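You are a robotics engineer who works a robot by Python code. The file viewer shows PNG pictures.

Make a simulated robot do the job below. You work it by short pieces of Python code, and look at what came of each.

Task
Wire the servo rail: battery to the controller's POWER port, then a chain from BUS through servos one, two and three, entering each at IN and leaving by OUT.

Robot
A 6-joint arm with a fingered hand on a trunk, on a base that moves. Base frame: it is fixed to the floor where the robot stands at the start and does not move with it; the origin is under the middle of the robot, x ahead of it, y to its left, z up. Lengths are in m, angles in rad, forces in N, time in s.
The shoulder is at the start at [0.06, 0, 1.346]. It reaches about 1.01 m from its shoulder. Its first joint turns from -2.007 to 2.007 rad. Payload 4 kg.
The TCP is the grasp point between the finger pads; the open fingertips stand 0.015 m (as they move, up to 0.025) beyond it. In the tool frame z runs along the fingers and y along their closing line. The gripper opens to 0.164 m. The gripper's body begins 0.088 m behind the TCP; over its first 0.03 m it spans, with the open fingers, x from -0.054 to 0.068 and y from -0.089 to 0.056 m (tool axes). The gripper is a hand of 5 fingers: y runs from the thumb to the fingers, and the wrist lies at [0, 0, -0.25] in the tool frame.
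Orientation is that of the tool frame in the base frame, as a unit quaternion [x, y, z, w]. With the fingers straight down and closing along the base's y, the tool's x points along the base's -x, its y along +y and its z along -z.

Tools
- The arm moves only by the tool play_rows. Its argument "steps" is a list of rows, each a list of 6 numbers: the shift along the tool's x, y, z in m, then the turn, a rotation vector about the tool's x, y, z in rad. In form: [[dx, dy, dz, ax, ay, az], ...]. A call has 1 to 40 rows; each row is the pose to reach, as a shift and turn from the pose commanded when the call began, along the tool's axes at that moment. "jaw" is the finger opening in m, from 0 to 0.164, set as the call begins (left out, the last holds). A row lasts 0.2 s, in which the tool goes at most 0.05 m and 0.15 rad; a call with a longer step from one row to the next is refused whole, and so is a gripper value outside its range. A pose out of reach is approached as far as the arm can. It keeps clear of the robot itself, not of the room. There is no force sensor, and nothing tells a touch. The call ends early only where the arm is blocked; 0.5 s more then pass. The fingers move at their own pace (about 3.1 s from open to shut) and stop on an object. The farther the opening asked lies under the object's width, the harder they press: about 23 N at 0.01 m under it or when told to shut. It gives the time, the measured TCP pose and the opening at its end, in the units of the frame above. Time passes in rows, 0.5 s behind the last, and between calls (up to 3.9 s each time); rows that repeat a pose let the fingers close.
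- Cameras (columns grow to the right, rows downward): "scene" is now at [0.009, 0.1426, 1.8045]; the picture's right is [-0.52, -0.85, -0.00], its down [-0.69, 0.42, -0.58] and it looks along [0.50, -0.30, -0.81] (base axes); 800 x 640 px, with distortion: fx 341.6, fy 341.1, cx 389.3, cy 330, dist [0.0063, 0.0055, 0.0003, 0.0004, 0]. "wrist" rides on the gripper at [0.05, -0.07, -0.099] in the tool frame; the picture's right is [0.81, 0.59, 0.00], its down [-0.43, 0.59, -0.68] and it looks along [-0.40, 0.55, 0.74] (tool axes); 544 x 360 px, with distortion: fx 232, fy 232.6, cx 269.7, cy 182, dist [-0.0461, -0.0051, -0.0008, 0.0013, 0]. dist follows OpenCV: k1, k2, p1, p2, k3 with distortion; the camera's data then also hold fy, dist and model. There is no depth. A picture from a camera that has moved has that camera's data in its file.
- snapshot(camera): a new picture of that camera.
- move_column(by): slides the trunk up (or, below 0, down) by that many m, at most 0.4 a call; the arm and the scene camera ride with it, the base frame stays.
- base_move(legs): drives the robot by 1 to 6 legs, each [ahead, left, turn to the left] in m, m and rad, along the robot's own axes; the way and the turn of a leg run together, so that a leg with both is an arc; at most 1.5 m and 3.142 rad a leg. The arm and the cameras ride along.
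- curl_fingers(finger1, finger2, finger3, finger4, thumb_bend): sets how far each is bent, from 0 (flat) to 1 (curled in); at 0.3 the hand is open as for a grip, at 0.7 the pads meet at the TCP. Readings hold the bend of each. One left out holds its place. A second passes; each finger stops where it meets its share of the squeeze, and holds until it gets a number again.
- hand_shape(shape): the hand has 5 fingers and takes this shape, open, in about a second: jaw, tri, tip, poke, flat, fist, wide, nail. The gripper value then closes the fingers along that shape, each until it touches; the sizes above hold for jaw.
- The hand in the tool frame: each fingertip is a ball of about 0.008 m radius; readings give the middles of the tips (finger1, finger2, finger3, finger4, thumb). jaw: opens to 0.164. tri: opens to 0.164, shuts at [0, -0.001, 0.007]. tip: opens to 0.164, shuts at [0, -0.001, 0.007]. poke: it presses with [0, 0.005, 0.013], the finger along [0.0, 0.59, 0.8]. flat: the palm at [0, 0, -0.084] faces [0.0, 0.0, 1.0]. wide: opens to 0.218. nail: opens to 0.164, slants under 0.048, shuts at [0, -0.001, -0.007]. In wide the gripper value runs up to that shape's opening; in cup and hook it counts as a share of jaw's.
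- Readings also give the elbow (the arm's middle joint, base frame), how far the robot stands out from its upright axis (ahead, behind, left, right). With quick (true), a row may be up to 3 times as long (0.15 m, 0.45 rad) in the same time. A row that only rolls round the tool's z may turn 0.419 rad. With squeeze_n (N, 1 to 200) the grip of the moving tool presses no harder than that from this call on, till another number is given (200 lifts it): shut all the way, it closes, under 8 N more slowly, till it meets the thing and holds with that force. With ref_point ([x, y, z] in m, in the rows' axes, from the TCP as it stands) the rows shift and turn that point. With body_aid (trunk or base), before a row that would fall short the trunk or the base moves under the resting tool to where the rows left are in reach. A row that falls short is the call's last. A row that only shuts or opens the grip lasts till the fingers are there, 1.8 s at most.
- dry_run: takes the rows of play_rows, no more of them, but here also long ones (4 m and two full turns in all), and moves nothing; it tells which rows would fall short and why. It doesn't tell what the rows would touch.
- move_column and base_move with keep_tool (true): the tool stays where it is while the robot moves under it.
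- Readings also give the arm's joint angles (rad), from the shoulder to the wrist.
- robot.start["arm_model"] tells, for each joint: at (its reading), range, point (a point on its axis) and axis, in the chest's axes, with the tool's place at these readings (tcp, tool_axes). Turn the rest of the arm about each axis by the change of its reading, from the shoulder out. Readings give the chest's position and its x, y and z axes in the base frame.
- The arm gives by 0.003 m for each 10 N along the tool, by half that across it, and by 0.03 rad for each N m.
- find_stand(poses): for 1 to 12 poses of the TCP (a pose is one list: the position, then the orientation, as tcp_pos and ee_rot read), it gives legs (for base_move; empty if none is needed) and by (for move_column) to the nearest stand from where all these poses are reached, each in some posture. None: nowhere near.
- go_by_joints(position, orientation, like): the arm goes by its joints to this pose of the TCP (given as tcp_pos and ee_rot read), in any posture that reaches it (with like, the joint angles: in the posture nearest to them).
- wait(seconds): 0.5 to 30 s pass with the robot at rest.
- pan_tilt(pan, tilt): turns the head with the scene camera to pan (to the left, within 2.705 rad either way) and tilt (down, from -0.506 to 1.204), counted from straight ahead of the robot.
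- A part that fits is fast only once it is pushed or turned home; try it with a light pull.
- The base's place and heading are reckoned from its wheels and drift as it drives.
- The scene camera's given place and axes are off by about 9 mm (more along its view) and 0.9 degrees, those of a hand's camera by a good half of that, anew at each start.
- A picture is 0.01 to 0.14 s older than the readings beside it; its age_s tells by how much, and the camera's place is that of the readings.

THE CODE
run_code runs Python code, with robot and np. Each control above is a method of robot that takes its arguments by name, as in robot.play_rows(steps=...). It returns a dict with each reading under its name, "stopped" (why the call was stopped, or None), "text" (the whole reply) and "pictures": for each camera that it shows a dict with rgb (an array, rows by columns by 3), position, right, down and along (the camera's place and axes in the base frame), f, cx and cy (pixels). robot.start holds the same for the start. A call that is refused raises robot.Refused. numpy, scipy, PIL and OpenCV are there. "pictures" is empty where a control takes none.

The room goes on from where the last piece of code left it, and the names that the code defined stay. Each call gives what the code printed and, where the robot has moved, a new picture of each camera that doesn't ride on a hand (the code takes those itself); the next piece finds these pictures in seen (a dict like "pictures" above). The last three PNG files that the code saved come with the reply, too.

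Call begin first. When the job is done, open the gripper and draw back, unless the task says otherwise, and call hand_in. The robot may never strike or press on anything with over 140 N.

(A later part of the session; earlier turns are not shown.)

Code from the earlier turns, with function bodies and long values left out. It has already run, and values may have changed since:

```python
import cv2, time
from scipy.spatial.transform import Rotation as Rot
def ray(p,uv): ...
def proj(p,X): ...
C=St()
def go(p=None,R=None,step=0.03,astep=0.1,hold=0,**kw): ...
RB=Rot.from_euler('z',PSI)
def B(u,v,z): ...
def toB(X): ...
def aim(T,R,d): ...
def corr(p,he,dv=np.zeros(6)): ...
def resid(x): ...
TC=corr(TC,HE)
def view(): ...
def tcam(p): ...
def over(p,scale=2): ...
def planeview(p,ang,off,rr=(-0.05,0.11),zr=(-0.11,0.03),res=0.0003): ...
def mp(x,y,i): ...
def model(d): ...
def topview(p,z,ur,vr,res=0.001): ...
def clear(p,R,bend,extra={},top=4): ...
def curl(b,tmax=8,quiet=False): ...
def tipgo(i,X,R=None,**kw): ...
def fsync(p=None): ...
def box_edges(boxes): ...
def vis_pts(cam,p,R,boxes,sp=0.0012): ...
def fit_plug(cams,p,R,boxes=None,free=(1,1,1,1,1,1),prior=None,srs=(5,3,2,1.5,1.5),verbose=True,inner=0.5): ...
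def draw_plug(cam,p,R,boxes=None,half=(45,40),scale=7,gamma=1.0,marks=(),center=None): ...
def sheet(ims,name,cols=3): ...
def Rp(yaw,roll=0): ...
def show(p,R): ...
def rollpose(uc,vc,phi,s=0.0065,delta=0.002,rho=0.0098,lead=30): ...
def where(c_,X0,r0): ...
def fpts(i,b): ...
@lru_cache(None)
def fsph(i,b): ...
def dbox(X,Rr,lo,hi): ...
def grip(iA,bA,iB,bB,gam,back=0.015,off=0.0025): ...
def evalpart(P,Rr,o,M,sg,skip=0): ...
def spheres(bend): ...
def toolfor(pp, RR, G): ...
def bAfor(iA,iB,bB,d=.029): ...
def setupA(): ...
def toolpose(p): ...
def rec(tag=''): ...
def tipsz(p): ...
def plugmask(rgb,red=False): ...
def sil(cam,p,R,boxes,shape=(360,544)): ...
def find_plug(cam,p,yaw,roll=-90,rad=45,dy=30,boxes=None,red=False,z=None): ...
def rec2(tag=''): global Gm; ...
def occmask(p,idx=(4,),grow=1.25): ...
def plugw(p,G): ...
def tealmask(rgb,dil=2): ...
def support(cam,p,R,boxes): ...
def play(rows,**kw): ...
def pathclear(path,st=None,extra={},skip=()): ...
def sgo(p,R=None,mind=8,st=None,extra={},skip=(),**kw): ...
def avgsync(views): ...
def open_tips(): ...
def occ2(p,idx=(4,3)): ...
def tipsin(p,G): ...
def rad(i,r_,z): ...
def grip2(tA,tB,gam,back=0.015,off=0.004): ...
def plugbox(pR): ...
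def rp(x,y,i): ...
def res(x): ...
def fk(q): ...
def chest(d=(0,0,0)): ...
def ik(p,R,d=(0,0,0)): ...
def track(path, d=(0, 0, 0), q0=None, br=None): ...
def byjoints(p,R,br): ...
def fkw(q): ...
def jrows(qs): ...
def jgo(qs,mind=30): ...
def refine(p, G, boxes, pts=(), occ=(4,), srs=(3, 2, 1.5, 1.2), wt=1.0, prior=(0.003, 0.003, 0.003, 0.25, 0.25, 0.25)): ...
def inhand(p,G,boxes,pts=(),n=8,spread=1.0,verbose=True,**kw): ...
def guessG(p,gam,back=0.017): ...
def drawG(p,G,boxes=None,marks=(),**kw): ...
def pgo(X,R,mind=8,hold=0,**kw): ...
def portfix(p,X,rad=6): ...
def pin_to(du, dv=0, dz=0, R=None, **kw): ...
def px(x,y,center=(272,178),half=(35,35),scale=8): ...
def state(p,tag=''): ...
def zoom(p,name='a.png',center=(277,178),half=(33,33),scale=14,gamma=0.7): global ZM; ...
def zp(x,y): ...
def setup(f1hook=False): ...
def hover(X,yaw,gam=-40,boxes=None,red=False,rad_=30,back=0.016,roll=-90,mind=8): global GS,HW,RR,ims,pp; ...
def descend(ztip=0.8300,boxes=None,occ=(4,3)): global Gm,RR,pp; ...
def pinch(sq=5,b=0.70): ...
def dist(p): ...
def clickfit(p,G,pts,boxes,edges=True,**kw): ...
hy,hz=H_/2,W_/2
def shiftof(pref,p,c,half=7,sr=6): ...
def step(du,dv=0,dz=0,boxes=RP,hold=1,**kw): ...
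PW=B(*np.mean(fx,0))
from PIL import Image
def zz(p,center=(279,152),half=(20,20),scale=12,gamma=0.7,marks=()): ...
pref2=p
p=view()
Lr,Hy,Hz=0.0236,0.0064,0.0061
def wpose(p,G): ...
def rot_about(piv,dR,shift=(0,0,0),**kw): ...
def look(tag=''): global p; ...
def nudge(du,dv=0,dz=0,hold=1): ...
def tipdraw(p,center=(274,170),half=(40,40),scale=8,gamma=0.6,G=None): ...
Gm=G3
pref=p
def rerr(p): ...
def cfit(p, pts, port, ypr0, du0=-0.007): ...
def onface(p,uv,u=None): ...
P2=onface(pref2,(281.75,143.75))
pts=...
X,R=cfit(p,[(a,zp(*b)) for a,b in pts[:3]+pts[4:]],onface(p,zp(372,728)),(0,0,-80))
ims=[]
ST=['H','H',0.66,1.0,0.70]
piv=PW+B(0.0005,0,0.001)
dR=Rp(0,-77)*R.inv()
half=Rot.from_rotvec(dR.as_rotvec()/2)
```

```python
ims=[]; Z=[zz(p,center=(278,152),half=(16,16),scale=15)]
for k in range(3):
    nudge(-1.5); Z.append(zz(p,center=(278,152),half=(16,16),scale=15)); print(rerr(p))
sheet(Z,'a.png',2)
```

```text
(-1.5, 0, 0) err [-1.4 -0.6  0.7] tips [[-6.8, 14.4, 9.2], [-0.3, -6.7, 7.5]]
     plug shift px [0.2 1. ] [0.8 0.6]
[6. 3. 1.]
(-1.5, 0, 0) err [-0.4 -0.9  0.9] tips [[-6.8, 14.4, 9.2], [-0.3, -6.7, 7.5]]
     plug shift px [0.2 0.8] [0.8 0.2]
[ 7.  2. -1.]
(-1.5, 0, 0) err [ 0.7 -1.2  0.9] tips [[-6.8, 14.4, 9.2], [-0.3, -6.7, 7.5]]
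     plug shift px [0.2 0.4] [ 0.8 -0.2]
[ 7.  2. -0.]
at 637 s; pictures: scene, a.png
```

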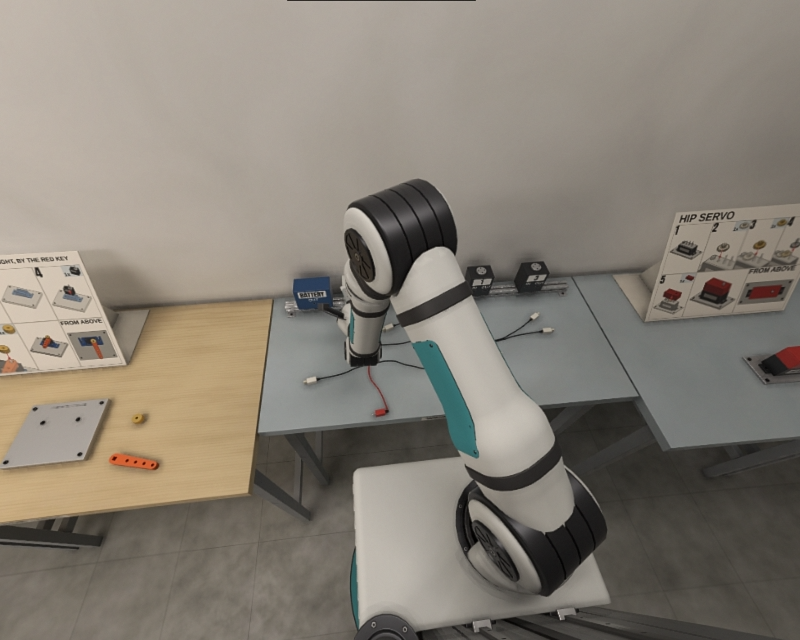

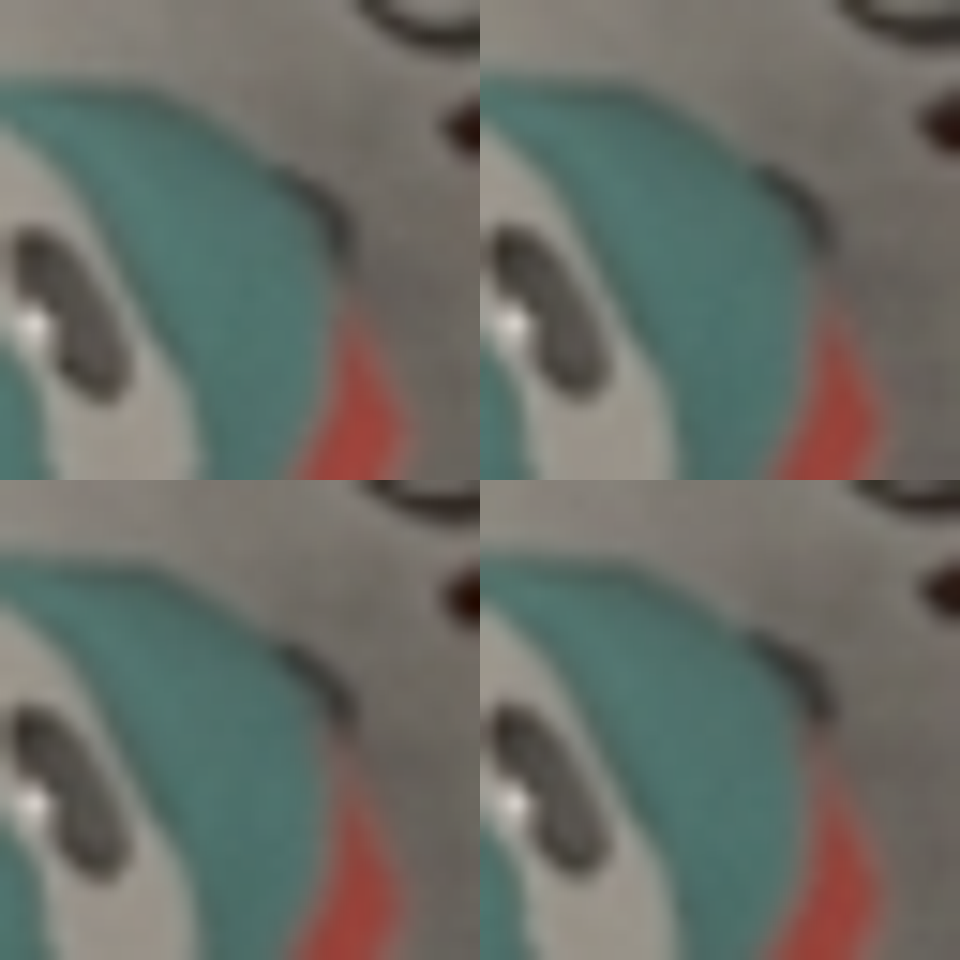

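```python
Z=Z[-1:]
for k in range(2):
    nudge(-1.2); Z.append(zz(p,center=(278,152),half=(16,16),scale=15)); print(rerr(p))
sheet(Z,'a.png',2)
```

```text
(-1.2, 0, 0) err [ 2.4 -0.8  0.7] tips [[-6.8, 14.4, 9.2], [-0.3, -6.7, 7.5]]
     plug shift px [0.2 0. ] [ 0.8 -0.4]
[ 7.  1. -1.]
(-1.2, 0, 0) err [-0.5 -1.9  0.7] tips [[-6.8, 14.4, 9.2], [0.0, -5.9, 7.9]]
     plug shift px [0.6 1.2] [0.2 0.6]
[ 5.  4. -1.]
at 639 s; pictures: scene, a.png
```

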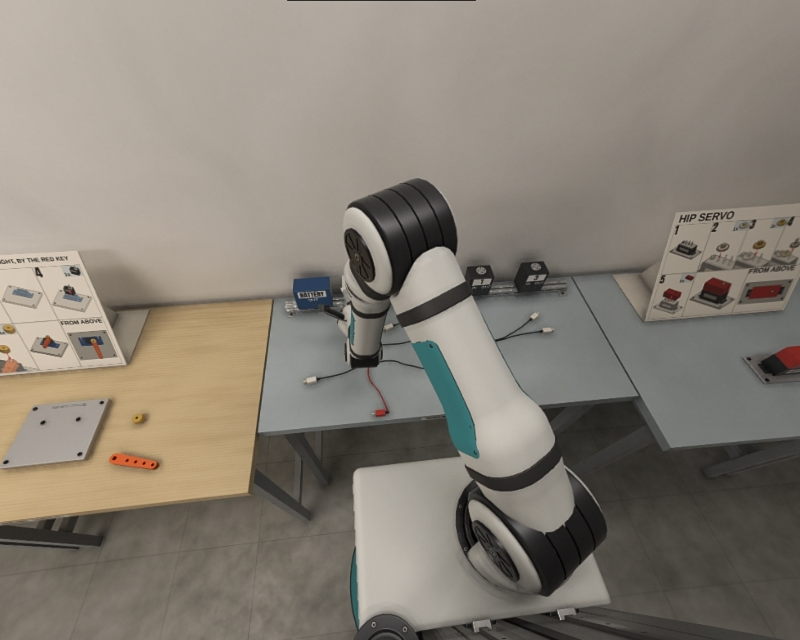

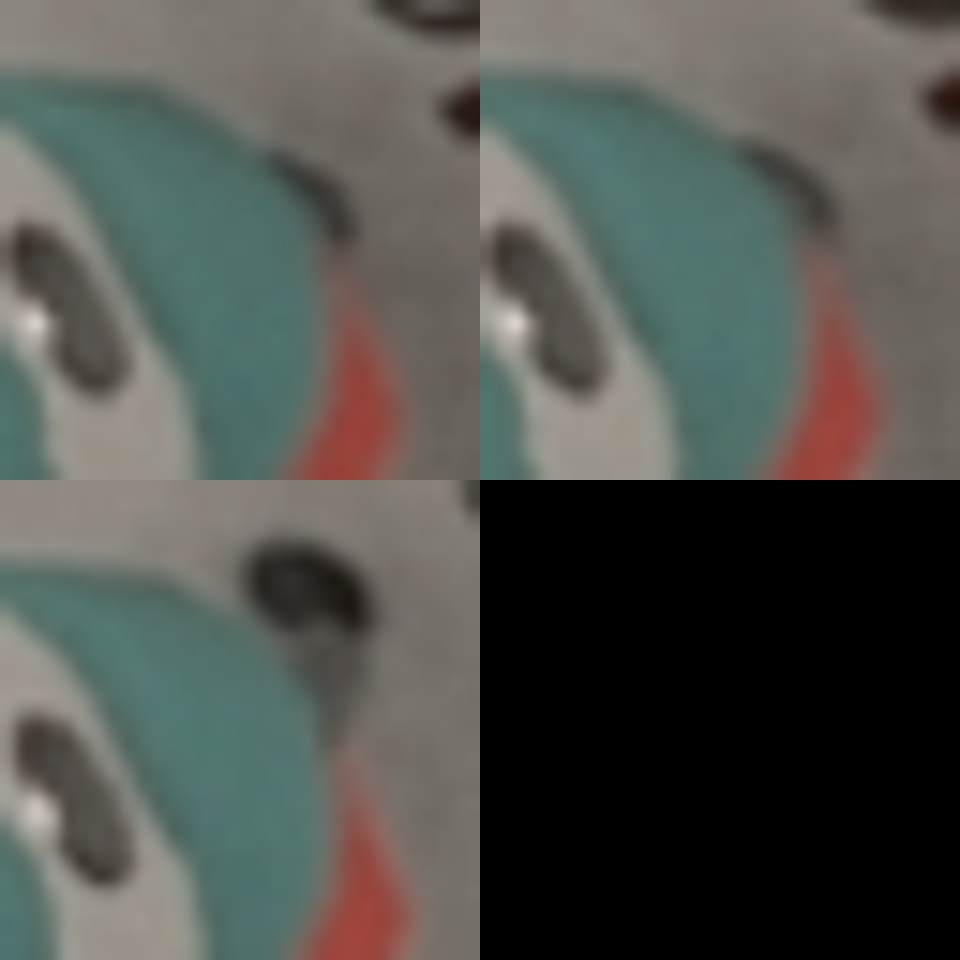

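```python
Z=Z[-1:]
def zs(): Z.append(zz(p,center=(278,156),half=(20,20),scale=8)); 
Z=[]; zs()
nudge(1.0,0.9); zs()
nudge(2.0); zs()
nudge(2.0); zs()
nudge(2.0); zs()
nudge(1.5); zs()
sheet(Z,'a.png',3)
```

```text
(1.0, 0.9, 0) err [-0.9 -1.2 -0.1] tips [[-6.8, 14.4, 9.2], [0.0, -5.9, 7.9]]
     plug shift px [0.6 1.2] [0.4 0.8]
(2.0, 0, 0) err [-1.5 -0.6  0.5] tips [[-6.8, 14.4, 9.2], [0.0, -5.9, 7.9]]
     plug shift px [0.6 1.4] [0.4 0.8]
(2.0, 0, 0) err [-1.2 -1.2  0.2] tips [[-6.8, 14.4, 9.2], [0.0, -5.9, 7.9]]
     plug shift px [0.6 1.6] [0.2 1. ]
(2.0, 0, 0) err [-3.1 -0.5 -0. ] tips [[-6.8, 14.4, 9.2], [0.0, -5.9, 7.9]]
     plug shift px [0.6 1.8] [-0.2  1.6]
(1.5, 0, 0) err [-4.3 -0.7 -0.3] tips [[-6.8, 14.4, 9.2], [0.0, -5.9, 7.9]]
     plug shift px [0.6 2.4] [-0.4  1.8]
at 642 s; pictures: scene, a.png
```

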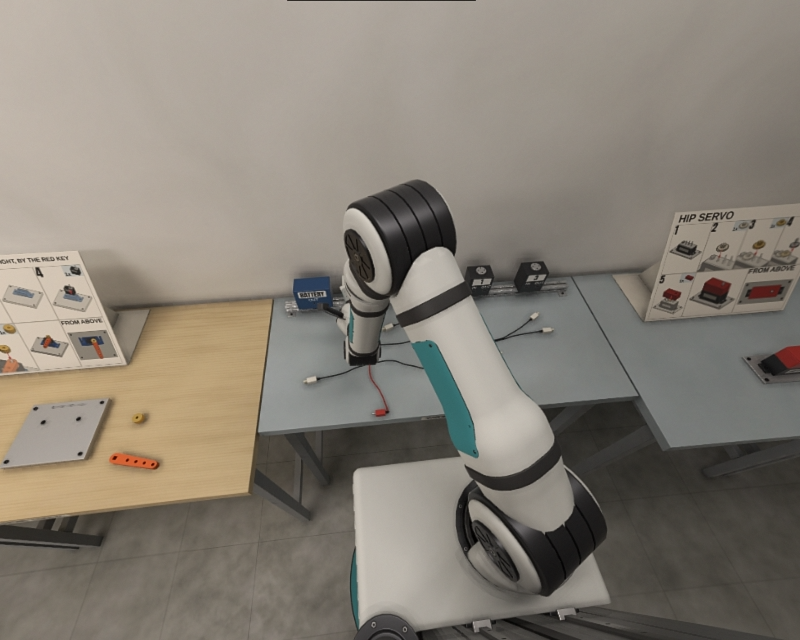

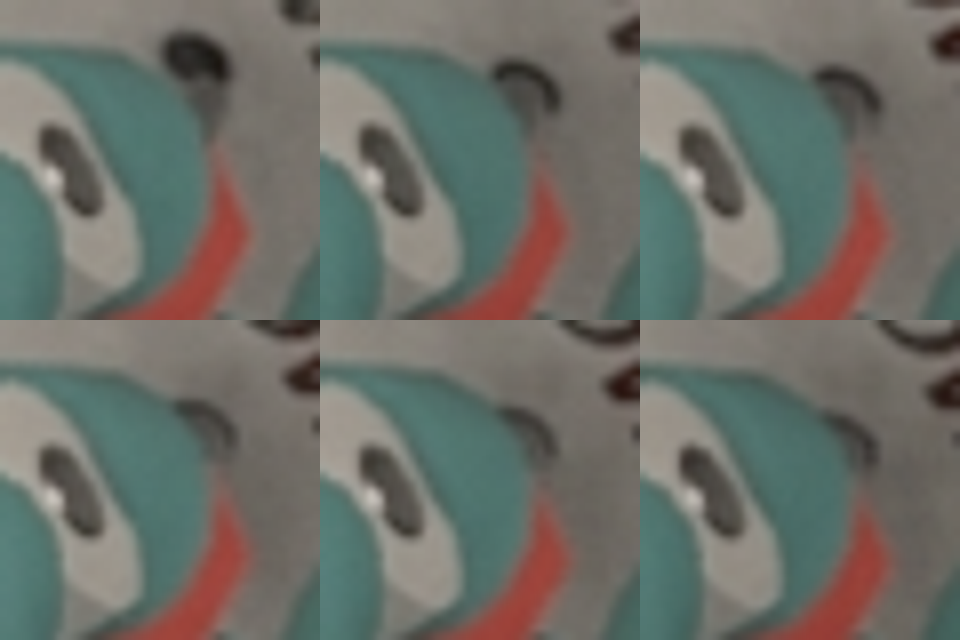

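```python
Z=Z[-1:]
for k in range(3):
    nudge(1.3); zs()
    if shiftof(pref,p,proj(TC,Gm[0]+Gm[1]@[-0.0236,-hy,-0.004]))[1]>3.6: break
sheet(Z,'a.png',2)
```

```text
(1.3, 0, 0) err [-5.4 -1.  -0.6] tips [[-6.8, 14.4, 9.2], [0.0, -5.9, 7.9]]
     plug shift px [0.6 2.6] [-0.6  2.4]
(1.3, 0, 0) err [-2.8 -0.9 -0.2] tips [[-7.3, 12.5, 8.8], [0.0, -5.9, 7.9]]
     plug shift px [-1.  6.] [-1.4  5.8]
at 643 s; pictures: scene, a.png
```

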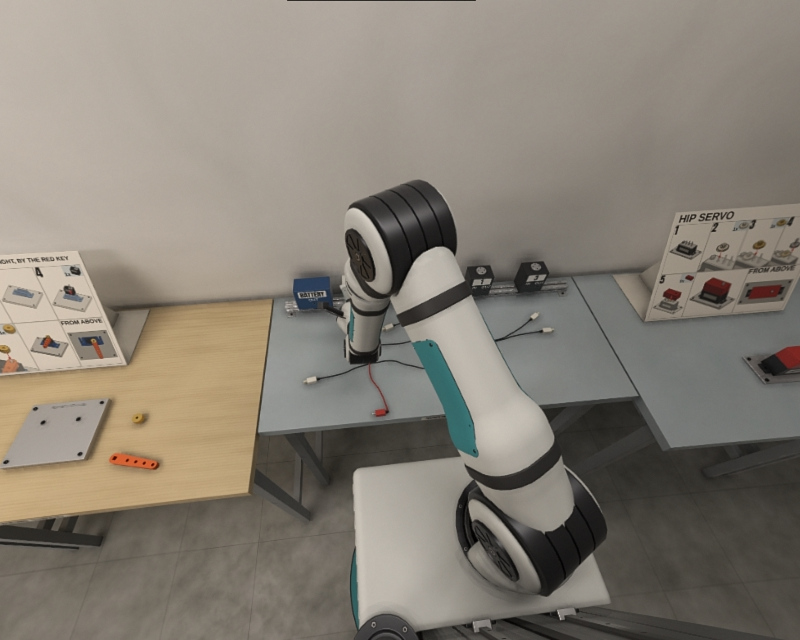

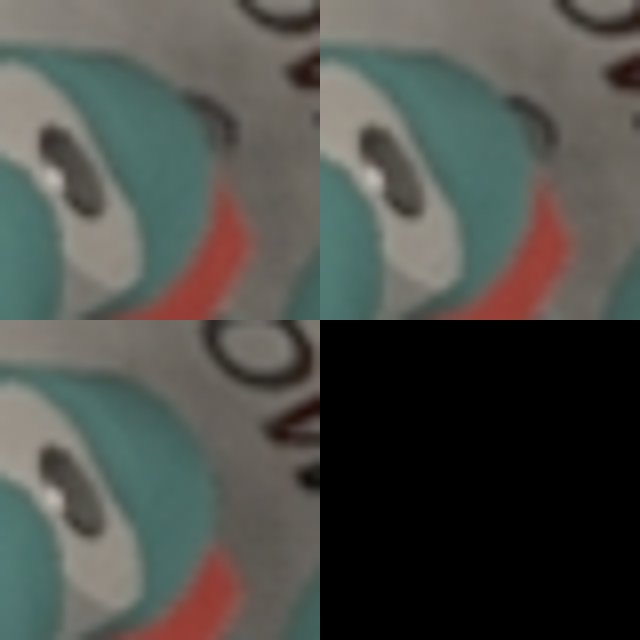

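```python
ims=[]; pref=p
print('tips rel port',(toB(p['pt']+p['Rt'].apply(p['tips'])-PW)*1e3).round(1)[[2,4]].tolist())
piv=PW+B(0.0025,0,0.001)
def turn(ax,deg,shift=(0,0,0),tag=None):
    dR=Rot.from_rotvec(B(*np.eye(3)['uvz'.index(ax)])*np.radians(deg))
    cl=clear(piv+dR.apply(C.p-piv),dR*C.R,ST); 
    assert min([c[0] for c in cl if c[2]!='ctl' or c[1][:5] not in('thumb',)and c[1][:7]!='finger3']+[99])>3,cl
    rot_about(piv,dR,B(*shift)*1e-3,step=0.004,astep=0.05,hold=1); return look(tag or (ax,deg))
print(clear(C.p,C.R,ST))
turn('u',-6,(0.7,0,0)); turn('u',-6); turn('u',-6)
sheet(ims,'a.png',3)
```

```text
tips rel port [[-14.8, -12.1, -2.7], [-13.4, 6.5, 3.9]]
[(3.7, 'thumb_bend.2', 'ctl'), (6.6, 'finger3.2', 'ctl'), (12.3, 'finger1.1', 'ctl'), (15.2, 'finger2.1', 'ctl')]
('u', -6) err [-2.7  0.1 -0.4] tips [[-8.0, 13.3, 8.5], [0.0, -5.9, 7.9]]
     plug shift px [-0.4  0.4] [-1.  0.]
('u', -6) err [-2.3  0.   0. ] tips [[-8.0, 13.3, 8.5], [0.0, -5.9, 7.9]]
     plug shift px [-0.4  0.8] [-1.2 -0.2]
('u', -6) err [-2.6  0.6 -0.4] tips [[-8.0, 13.3, 8.5], [0.0, -5.9, 7.9]]
     plug shift px [-0.6  0.6] [-1.2 -0.2]
at 645 s; pictures: scene, a.png
```

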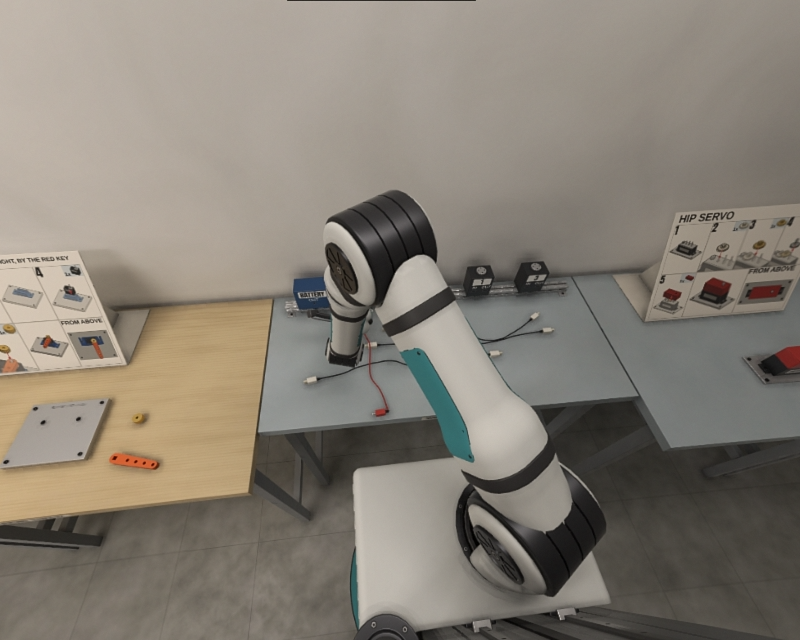

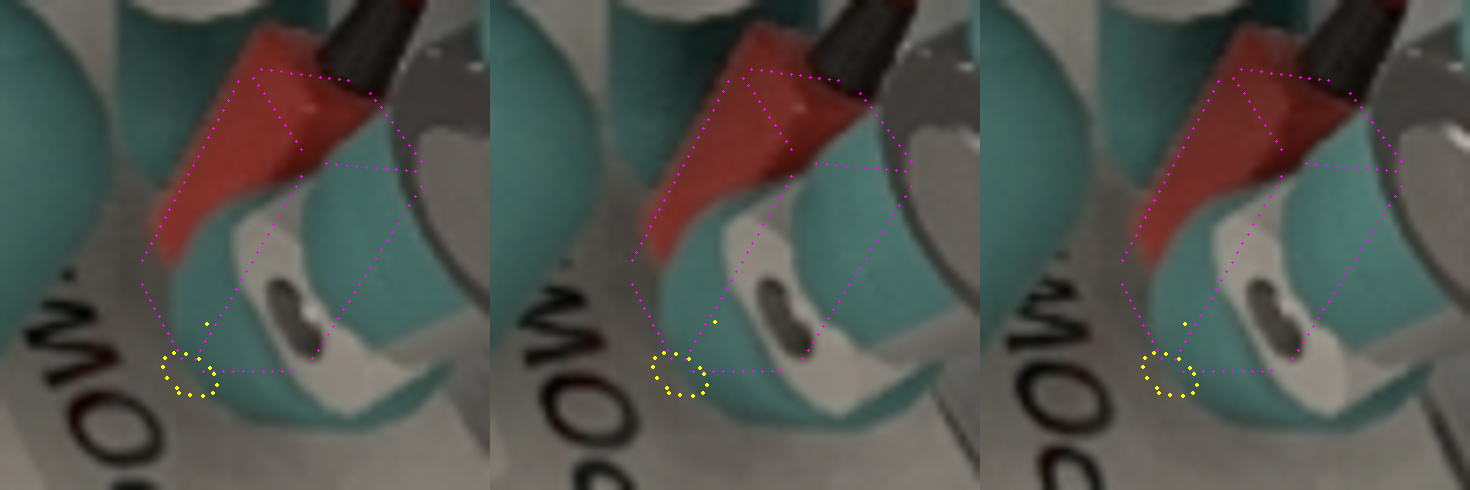

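```python
ims=[]; pref=p
turn('z',-5,(0.5,0,0)); turn('z',-4); turn('z',9); turn('z',5); turn('z',-5); turn('v',5); 
sheet(ims,'a.png',3)
```

```text
('z', -5) err [-1.9  1.2  0.2] tips [[-8.0, 13.3, 8.5], [0.0, -5.9, 7.9]]
     plug shift px [0.4 0.2] [0.2 1. ]
('z', -4) err [-2.1  0.1  0. ] tips [[-7.5, 14.1, 9.3], [-0.4, -4.6, 7.3]]
     plug shift px [0.8 0.2] [1.2 1.2]
('z', 9) err [-3.4 -0.4 -0.5] tips [[-7.8, 12.7, 9.0], [-0.4, -4.6, 7.3]]
     plug shift px [0.4 0.8] [0.4 0.8]
('z', 5) err [-2.   0.7  0.4] tips [[-7.8, 12.7, 9.0], [-0.3, -5.9, 7.7]]
     plug shift px [0.  0.8] [-0.4  0. ]
('z', -5) err [-2.3  0.7 -0.7] tips [[-7.8, 12.7, 9.0], [-0.3, -5.9, 7.7]]
     plug shift px [0.  0.6] [0.  0.4]
('v', 5) err [-2.3  0.1 -0.1] tips [[-7.8, 12.7, 9.0], [-0.3, -5.9, 7.7]]
     plug shift px [0.  0.4] [-1.4  0.6]
at 650 s; pictures: scene, a.png
```

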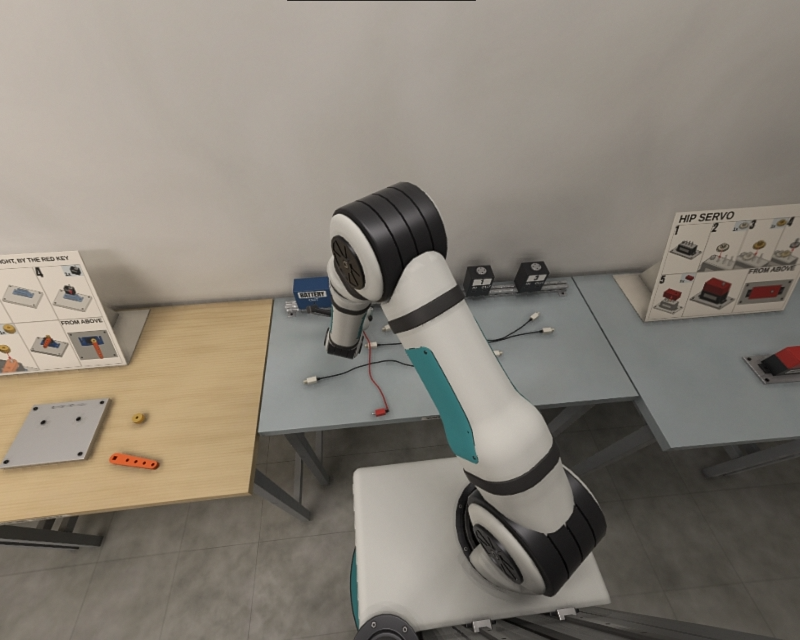

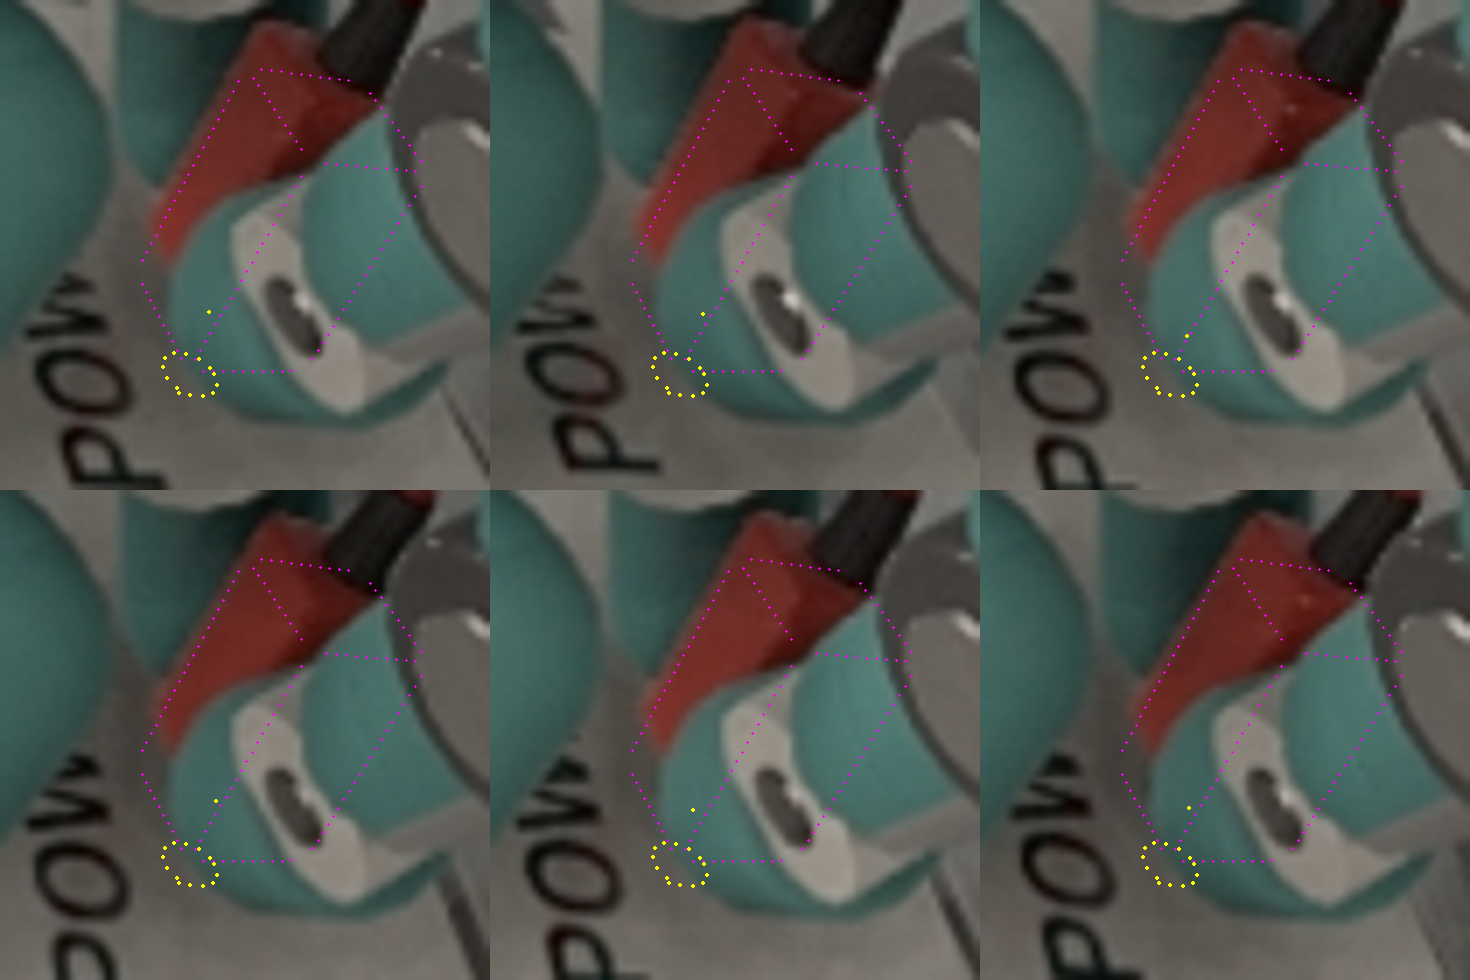

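```python
def faceimg(p,c,half=(0.03,0.03),res=0.0002):
    a=np.arange(-half[0],half[0],res); b=np.arange(-half[1],half[1],res); A,Bz=np.meshgrid(a,b)
    cb=toB(c); P=RB.apply(np.c_[np.full(A.size,cb[0]),cb[1]-A.ravel(),cb[2]-Bz.ravel()]); uv=proj(p,P).reshape(A.shape+(2,)).astype(np.float32)
    return cv2.remap(p['rgb'],uv[...,0],uv[...,1],cv2.INTER_CUBIC)
turn('v',-4)
sheet([(255*(faceimg(q,PW,(0.03,0.02),0.00015)/255.)**0.6).astype(np.uint8) for q in (pref2,p)],'a.png',2)
ims=[]
nudge(0.8,0,1.3); nudge(0,0,1.0); nudge(0,0,-2.3); nudge(0,0,-1.3); nudge(0,0,-1.0); nudge(0,0,2.3)
sheet(ims,'b.png',3)
```

```text
('v', -4) err [-1.9  0.3  0.2] tips [[-7.8, 12.7, 9.0], [-0.3, -5.9, 7.7]]
     plug shift px [0.2 0.4] [0.2 0.4]
(0.8, 0, 1.3) err [-2.5  0.2 -0.7] tips [[-7.8, 12.7, 9.0], [-0.3, -5.9, 7.7]]
     plug shift px [-0.2  0.8] [-0.4  0.6]
(0, 0, 1.0) err [-3.2  0.3 -0.7] tips [[-7.8, 12.7, 9.0], [0.4, -6.1, 8.9]]
     plug shift px [-0.6  1.2] [0.  0.4]
(0, 0, -2.3) err [-2.5  0.8  0.5] tips [[-7.8, 12.7, 9.0], [0.3, -6.2, 6.9]]
     plug shift px [-0.4  1.2] [-0.2  0.6]
(0, 0, -1.3) err [-3.2  0.2  1.3] tips [[-7.8, 12.7, 9.0], [0.3, -6.2, 6.9]]
     plug shift px [-0.2  0.8] [0.  0.6]
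(0, 0, -1.0) err [-2.2 -0.4  2.1] tips [[-7.8, 12.7, 9.0], [0.3, -6.2, 6.9]]
     plug shift px [0.4 0.2] [0.4 1. ]
(0, 0, 2.3) err [-2.2  0.3 -0.5] tips [[-7.8, 12.7, 9.0], [0.3, -6.2, 6.9]]
     plug shift px [-0.2  0.4] [0.  0.6]
at 654 s; pictures: scene, a.png, b.png
```

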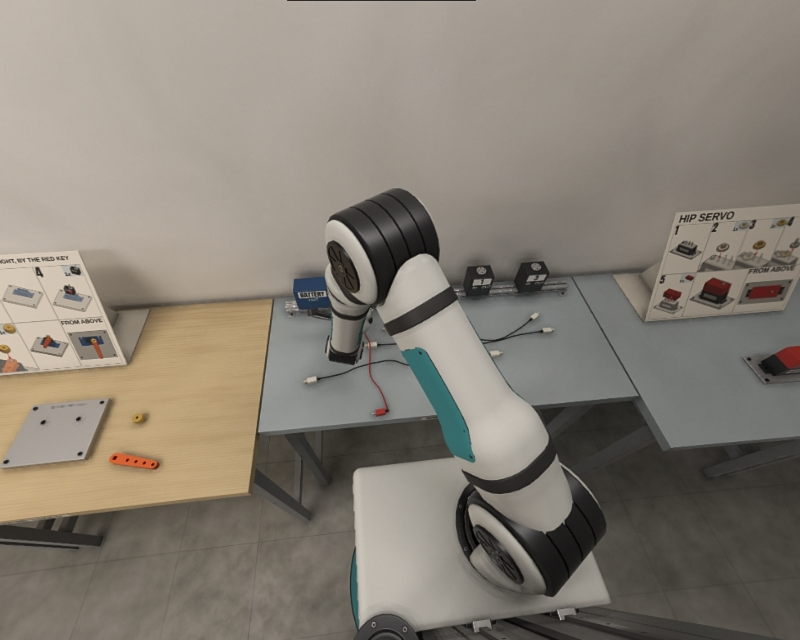

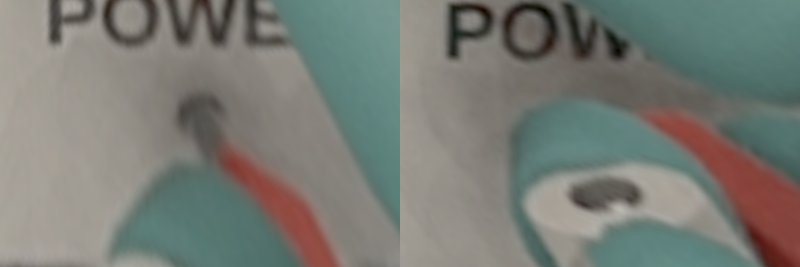

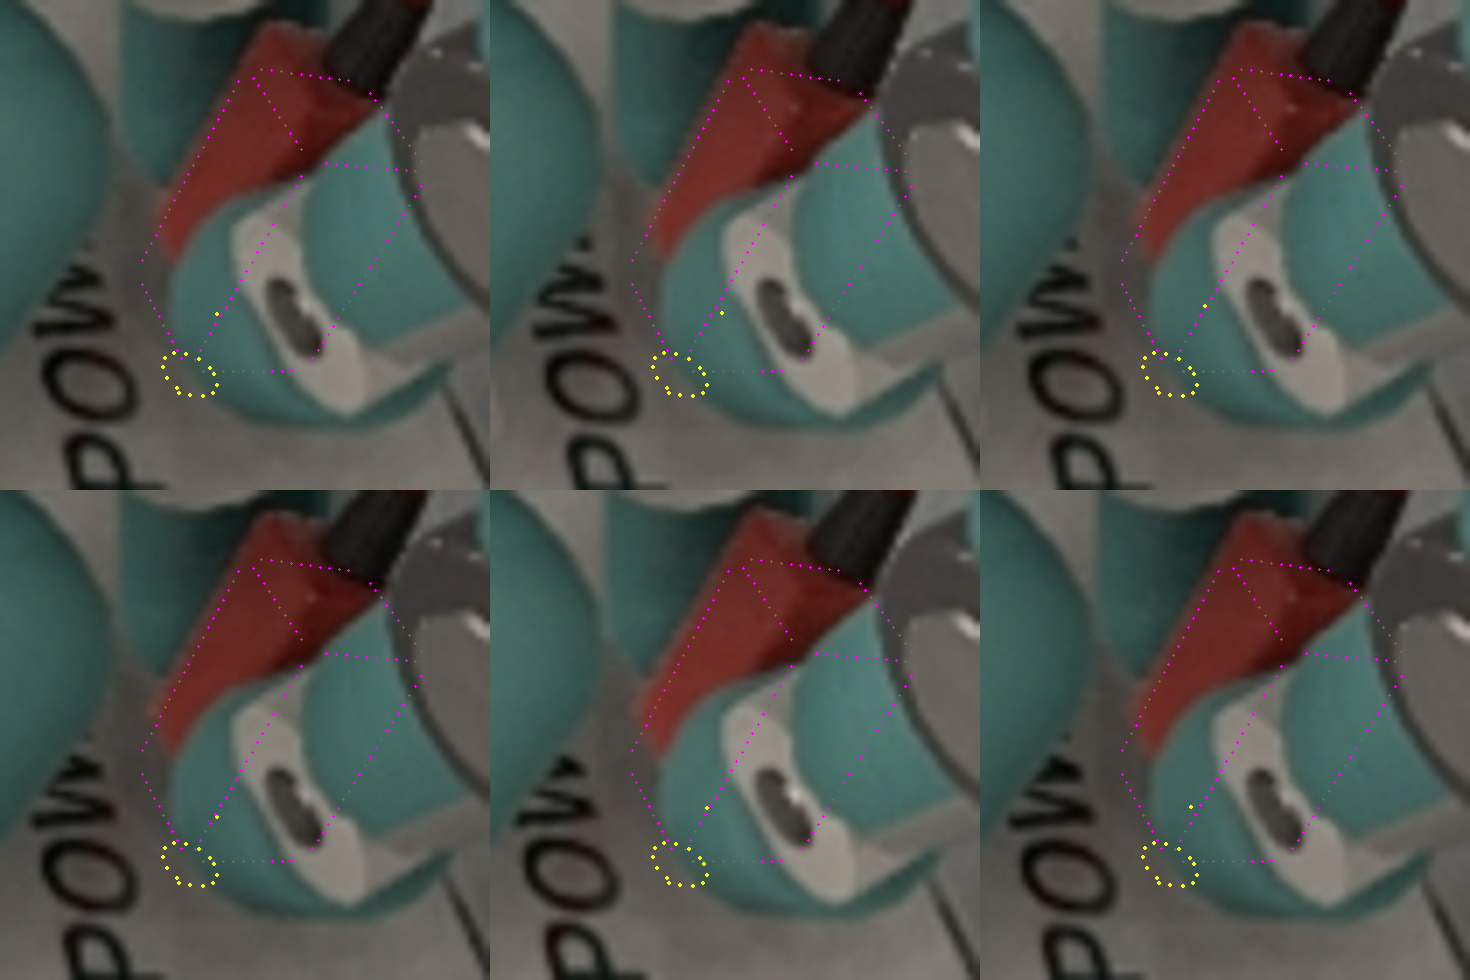

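```python
ims=[]
nudge(-1.2); pref=p
play([(C.p,C.R)],squeeze_n=60); C.r=robot.curl_fingers(finger3=0.74); look('tight'); print(C.r['bend'],dist(p))
print('tips rel port',(toB(p['pt']+p['Rt'].apply(p['tips'])-PW)*1e3).round(1)[[2,4]].tolist())
sheet(ims,'a.png',2)
```

```text
(-1.2, 0, 0) err [-1.2  0.3 -0.4] tips [[-7.8, 12.7, 9.0], [0.3, -6.2, 6.9]]
     plug shift px [0.  0.2] [0.2 0.4]
tight err [-0.7 -0.7 -0.4] tips [[-4.6, 13.6, 10.3], [0.1, -6.4, 6.0]]
     plug shift px [ 1.4 -2.4] [6.  1.6]
[0.75, 0.76, 0.66, 1.0, 0.72] 20.989997617913158
tips rel port [[-8.9, -13.6, 3.3], [-11.8, 7.2, 2.7]]
at 656 s; pictures: scene, a.png
```

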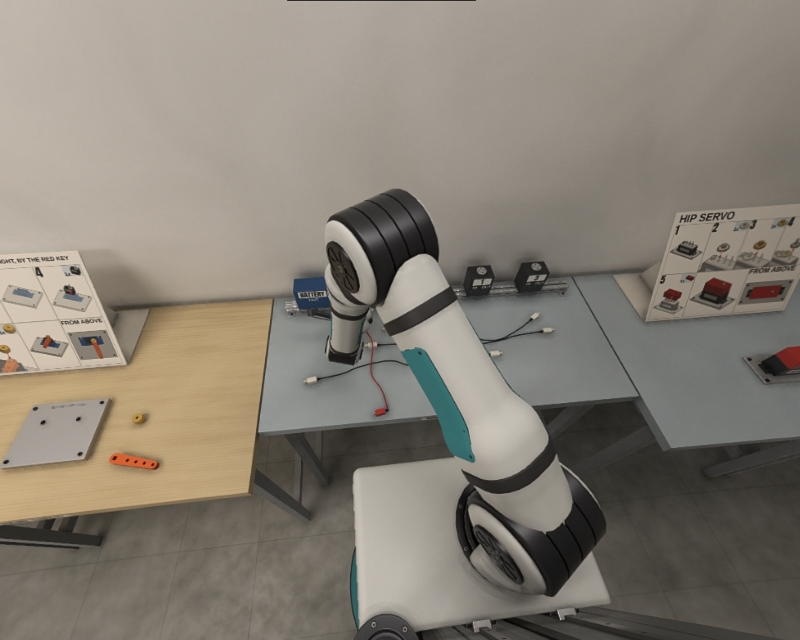

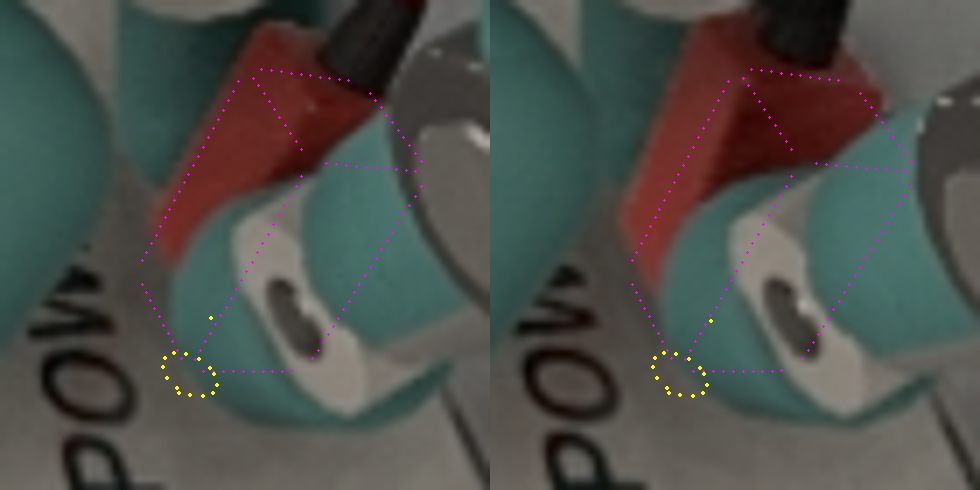

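```python
ims=[]; pref=p
nudge(2.0,0.5); nudge(2.0); nudge(1.5)
print('tips rel port',(toB(p['pt']+p['Rt'].apply(p['tips'])-PW)*1e3).round(1)[[2,4]].tolist())
sheet(ims,'a.png',3)
```

```text
(2.0, 0.5, 0) err [-2.3 -0.1 -1.3] tips [[-5.1, 15.0, 9.1], [0.1, -6.4, 6.0]]
     plug shift px [0.  1.2] [-0.2  1. ]
(2.0, 0, 0) err [-3.5  0.  -1.6] tips [[-5.1, 15.0, 9.1], [0.1, -6.4, 6.0]]
     plug shift px [0. 2.] [-0.2  1.6]
(1.5, 0, 0) err [-4.6  1.  -1.5] tips [[-5.1, 15.0, 9.1], [0.0, -5.1, 4.7]]
     plug shift px [0.4 2.8] [-0.4  2.4]
tips rel port [[-9.2, -11.6, 2.8], [-12.0, 9.4, 2.5]]
at 658 s; pictures: scene, a.png
```

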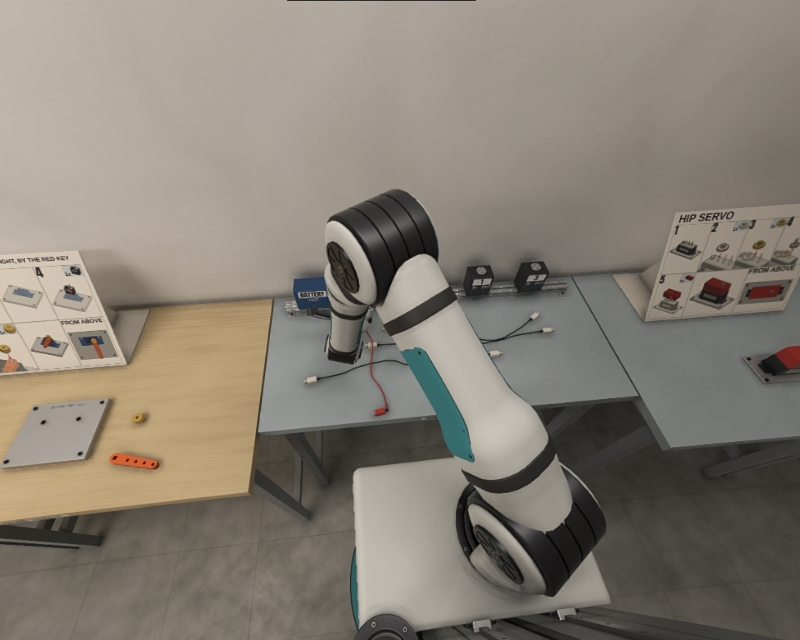

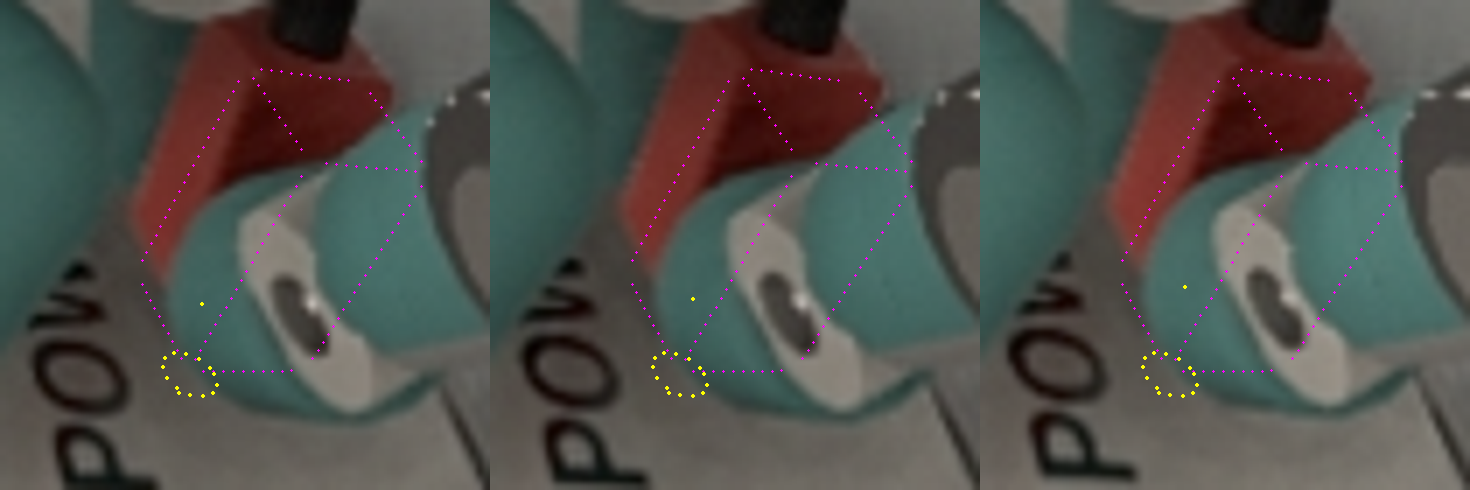

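```python
ims=[]
nudge(-3.3,0,-0.5); 
play([(C.p,C.R)],squeeze_n=12); C.r=robot.wait(seconds=0.8); look('slack'); print(C.r['bend'])
C.r=robot.curl_fingers(finger3=0.61,thumb_bend=0.61); look('open'); C.r=robot.wait(seconds=0.8); look('open'); print(C.r['bend'])
sheet(ims,'a.png',2)
```

```text
(-3.3, 0, -0.5) err [-1.6  0.9 -1. ] tips [[-5.1, 15.0, 9.1], [0.0, -5.1, 4.7]]
     plug shift px [0.6 2.4] [0.  2.2]
slack err [-1.7 -1.5  0.4] tips [[-4.9, 12.0, 7.4], [0.4, -8.9, 6.9]]
     plug shift px [-3. -3.] [-4.2 -3. ]
[0.75, 0.76, 0.67, 1.0, 0.7]
open err [-0.1 -1.   1. ] tips [[-12.1, 20.4, 7.5], [-0.1, -25.5, 7.4]]
     plug shift px [-6.  -3.6] [-6. -2.]
open err [-0.3 -1.1  0.9] tips [[-14.8, 20.9, 6.1], [-0.4, -21.7, 3.0]]
     plug shift px [-6. -4.] [-5.8 -2.4]
[0.75, 0.76, 0.61, 1.0, 0.61]
at 662 s; pictures: scene, a.png
```

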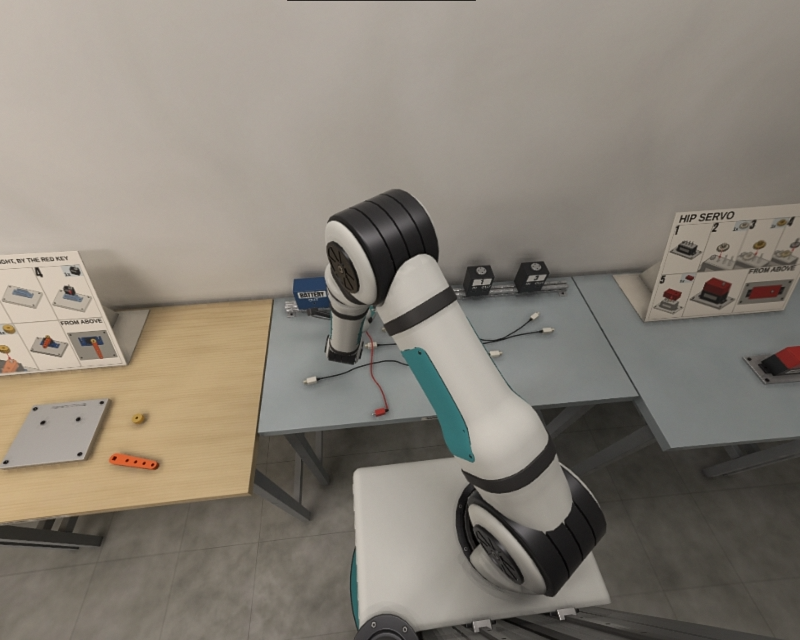

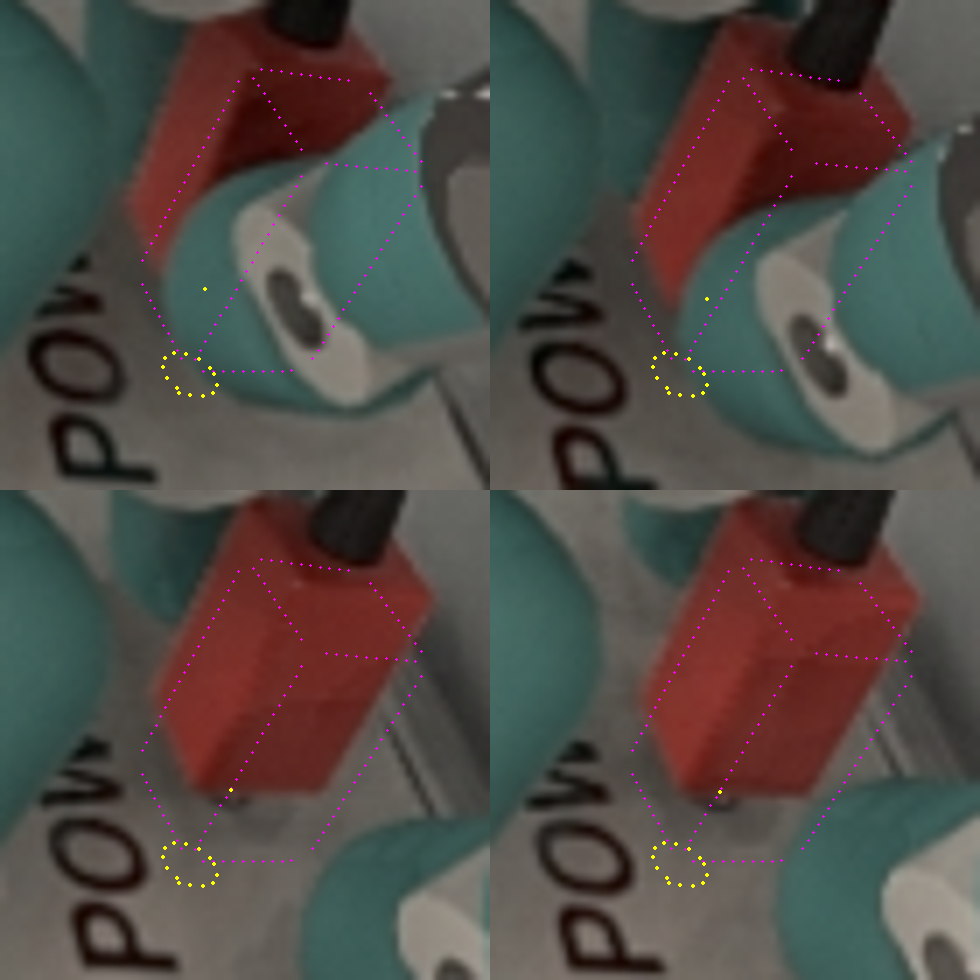

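```python
ST=['H','H',0.61,1.0,0.61]
v0=p
go(C.p+B(-0.006,0,0.02),step=0.01,hold=1); v1=view()
# more from above
dR=Rot.from_rotvec(B(0,1,0)*np.radians(22)); piv=PW+B(-0.02,0,0)
pt=piv+dR.apply(C.p-piv)+B(-0.012,0,0.004); Rt=dR*C.R; print(clear(pt,Rt,ST))
sgo(pt,Rt,hold=2); v2=view()
def zc(q,X,half=32,scale=8,gamma=0.65):
    c=np.round(proj(q,X)).astype(int); return zz(q,center=tuple(c),half=(half,half),scale=scale,gamma=gamma)
sheet([zc(q,PW+B(-0.012,0,0)) for q in (v0,v1,v2)],'a.png',3)
Image.fromarray(v2['rgb']).resize((1088,720),Image.LANCZOS).save('w.png')
```

```text
[(11.5, 'finger1.1', 'ctl'), (14.8, 'thumb_bend.2', 'ctl'), (17.0, 'finger2.1', 'ctl'), (17.3, 'finger3.2', 'ctl')]
at 668 s; pictures: scene, a.png, w.png
```

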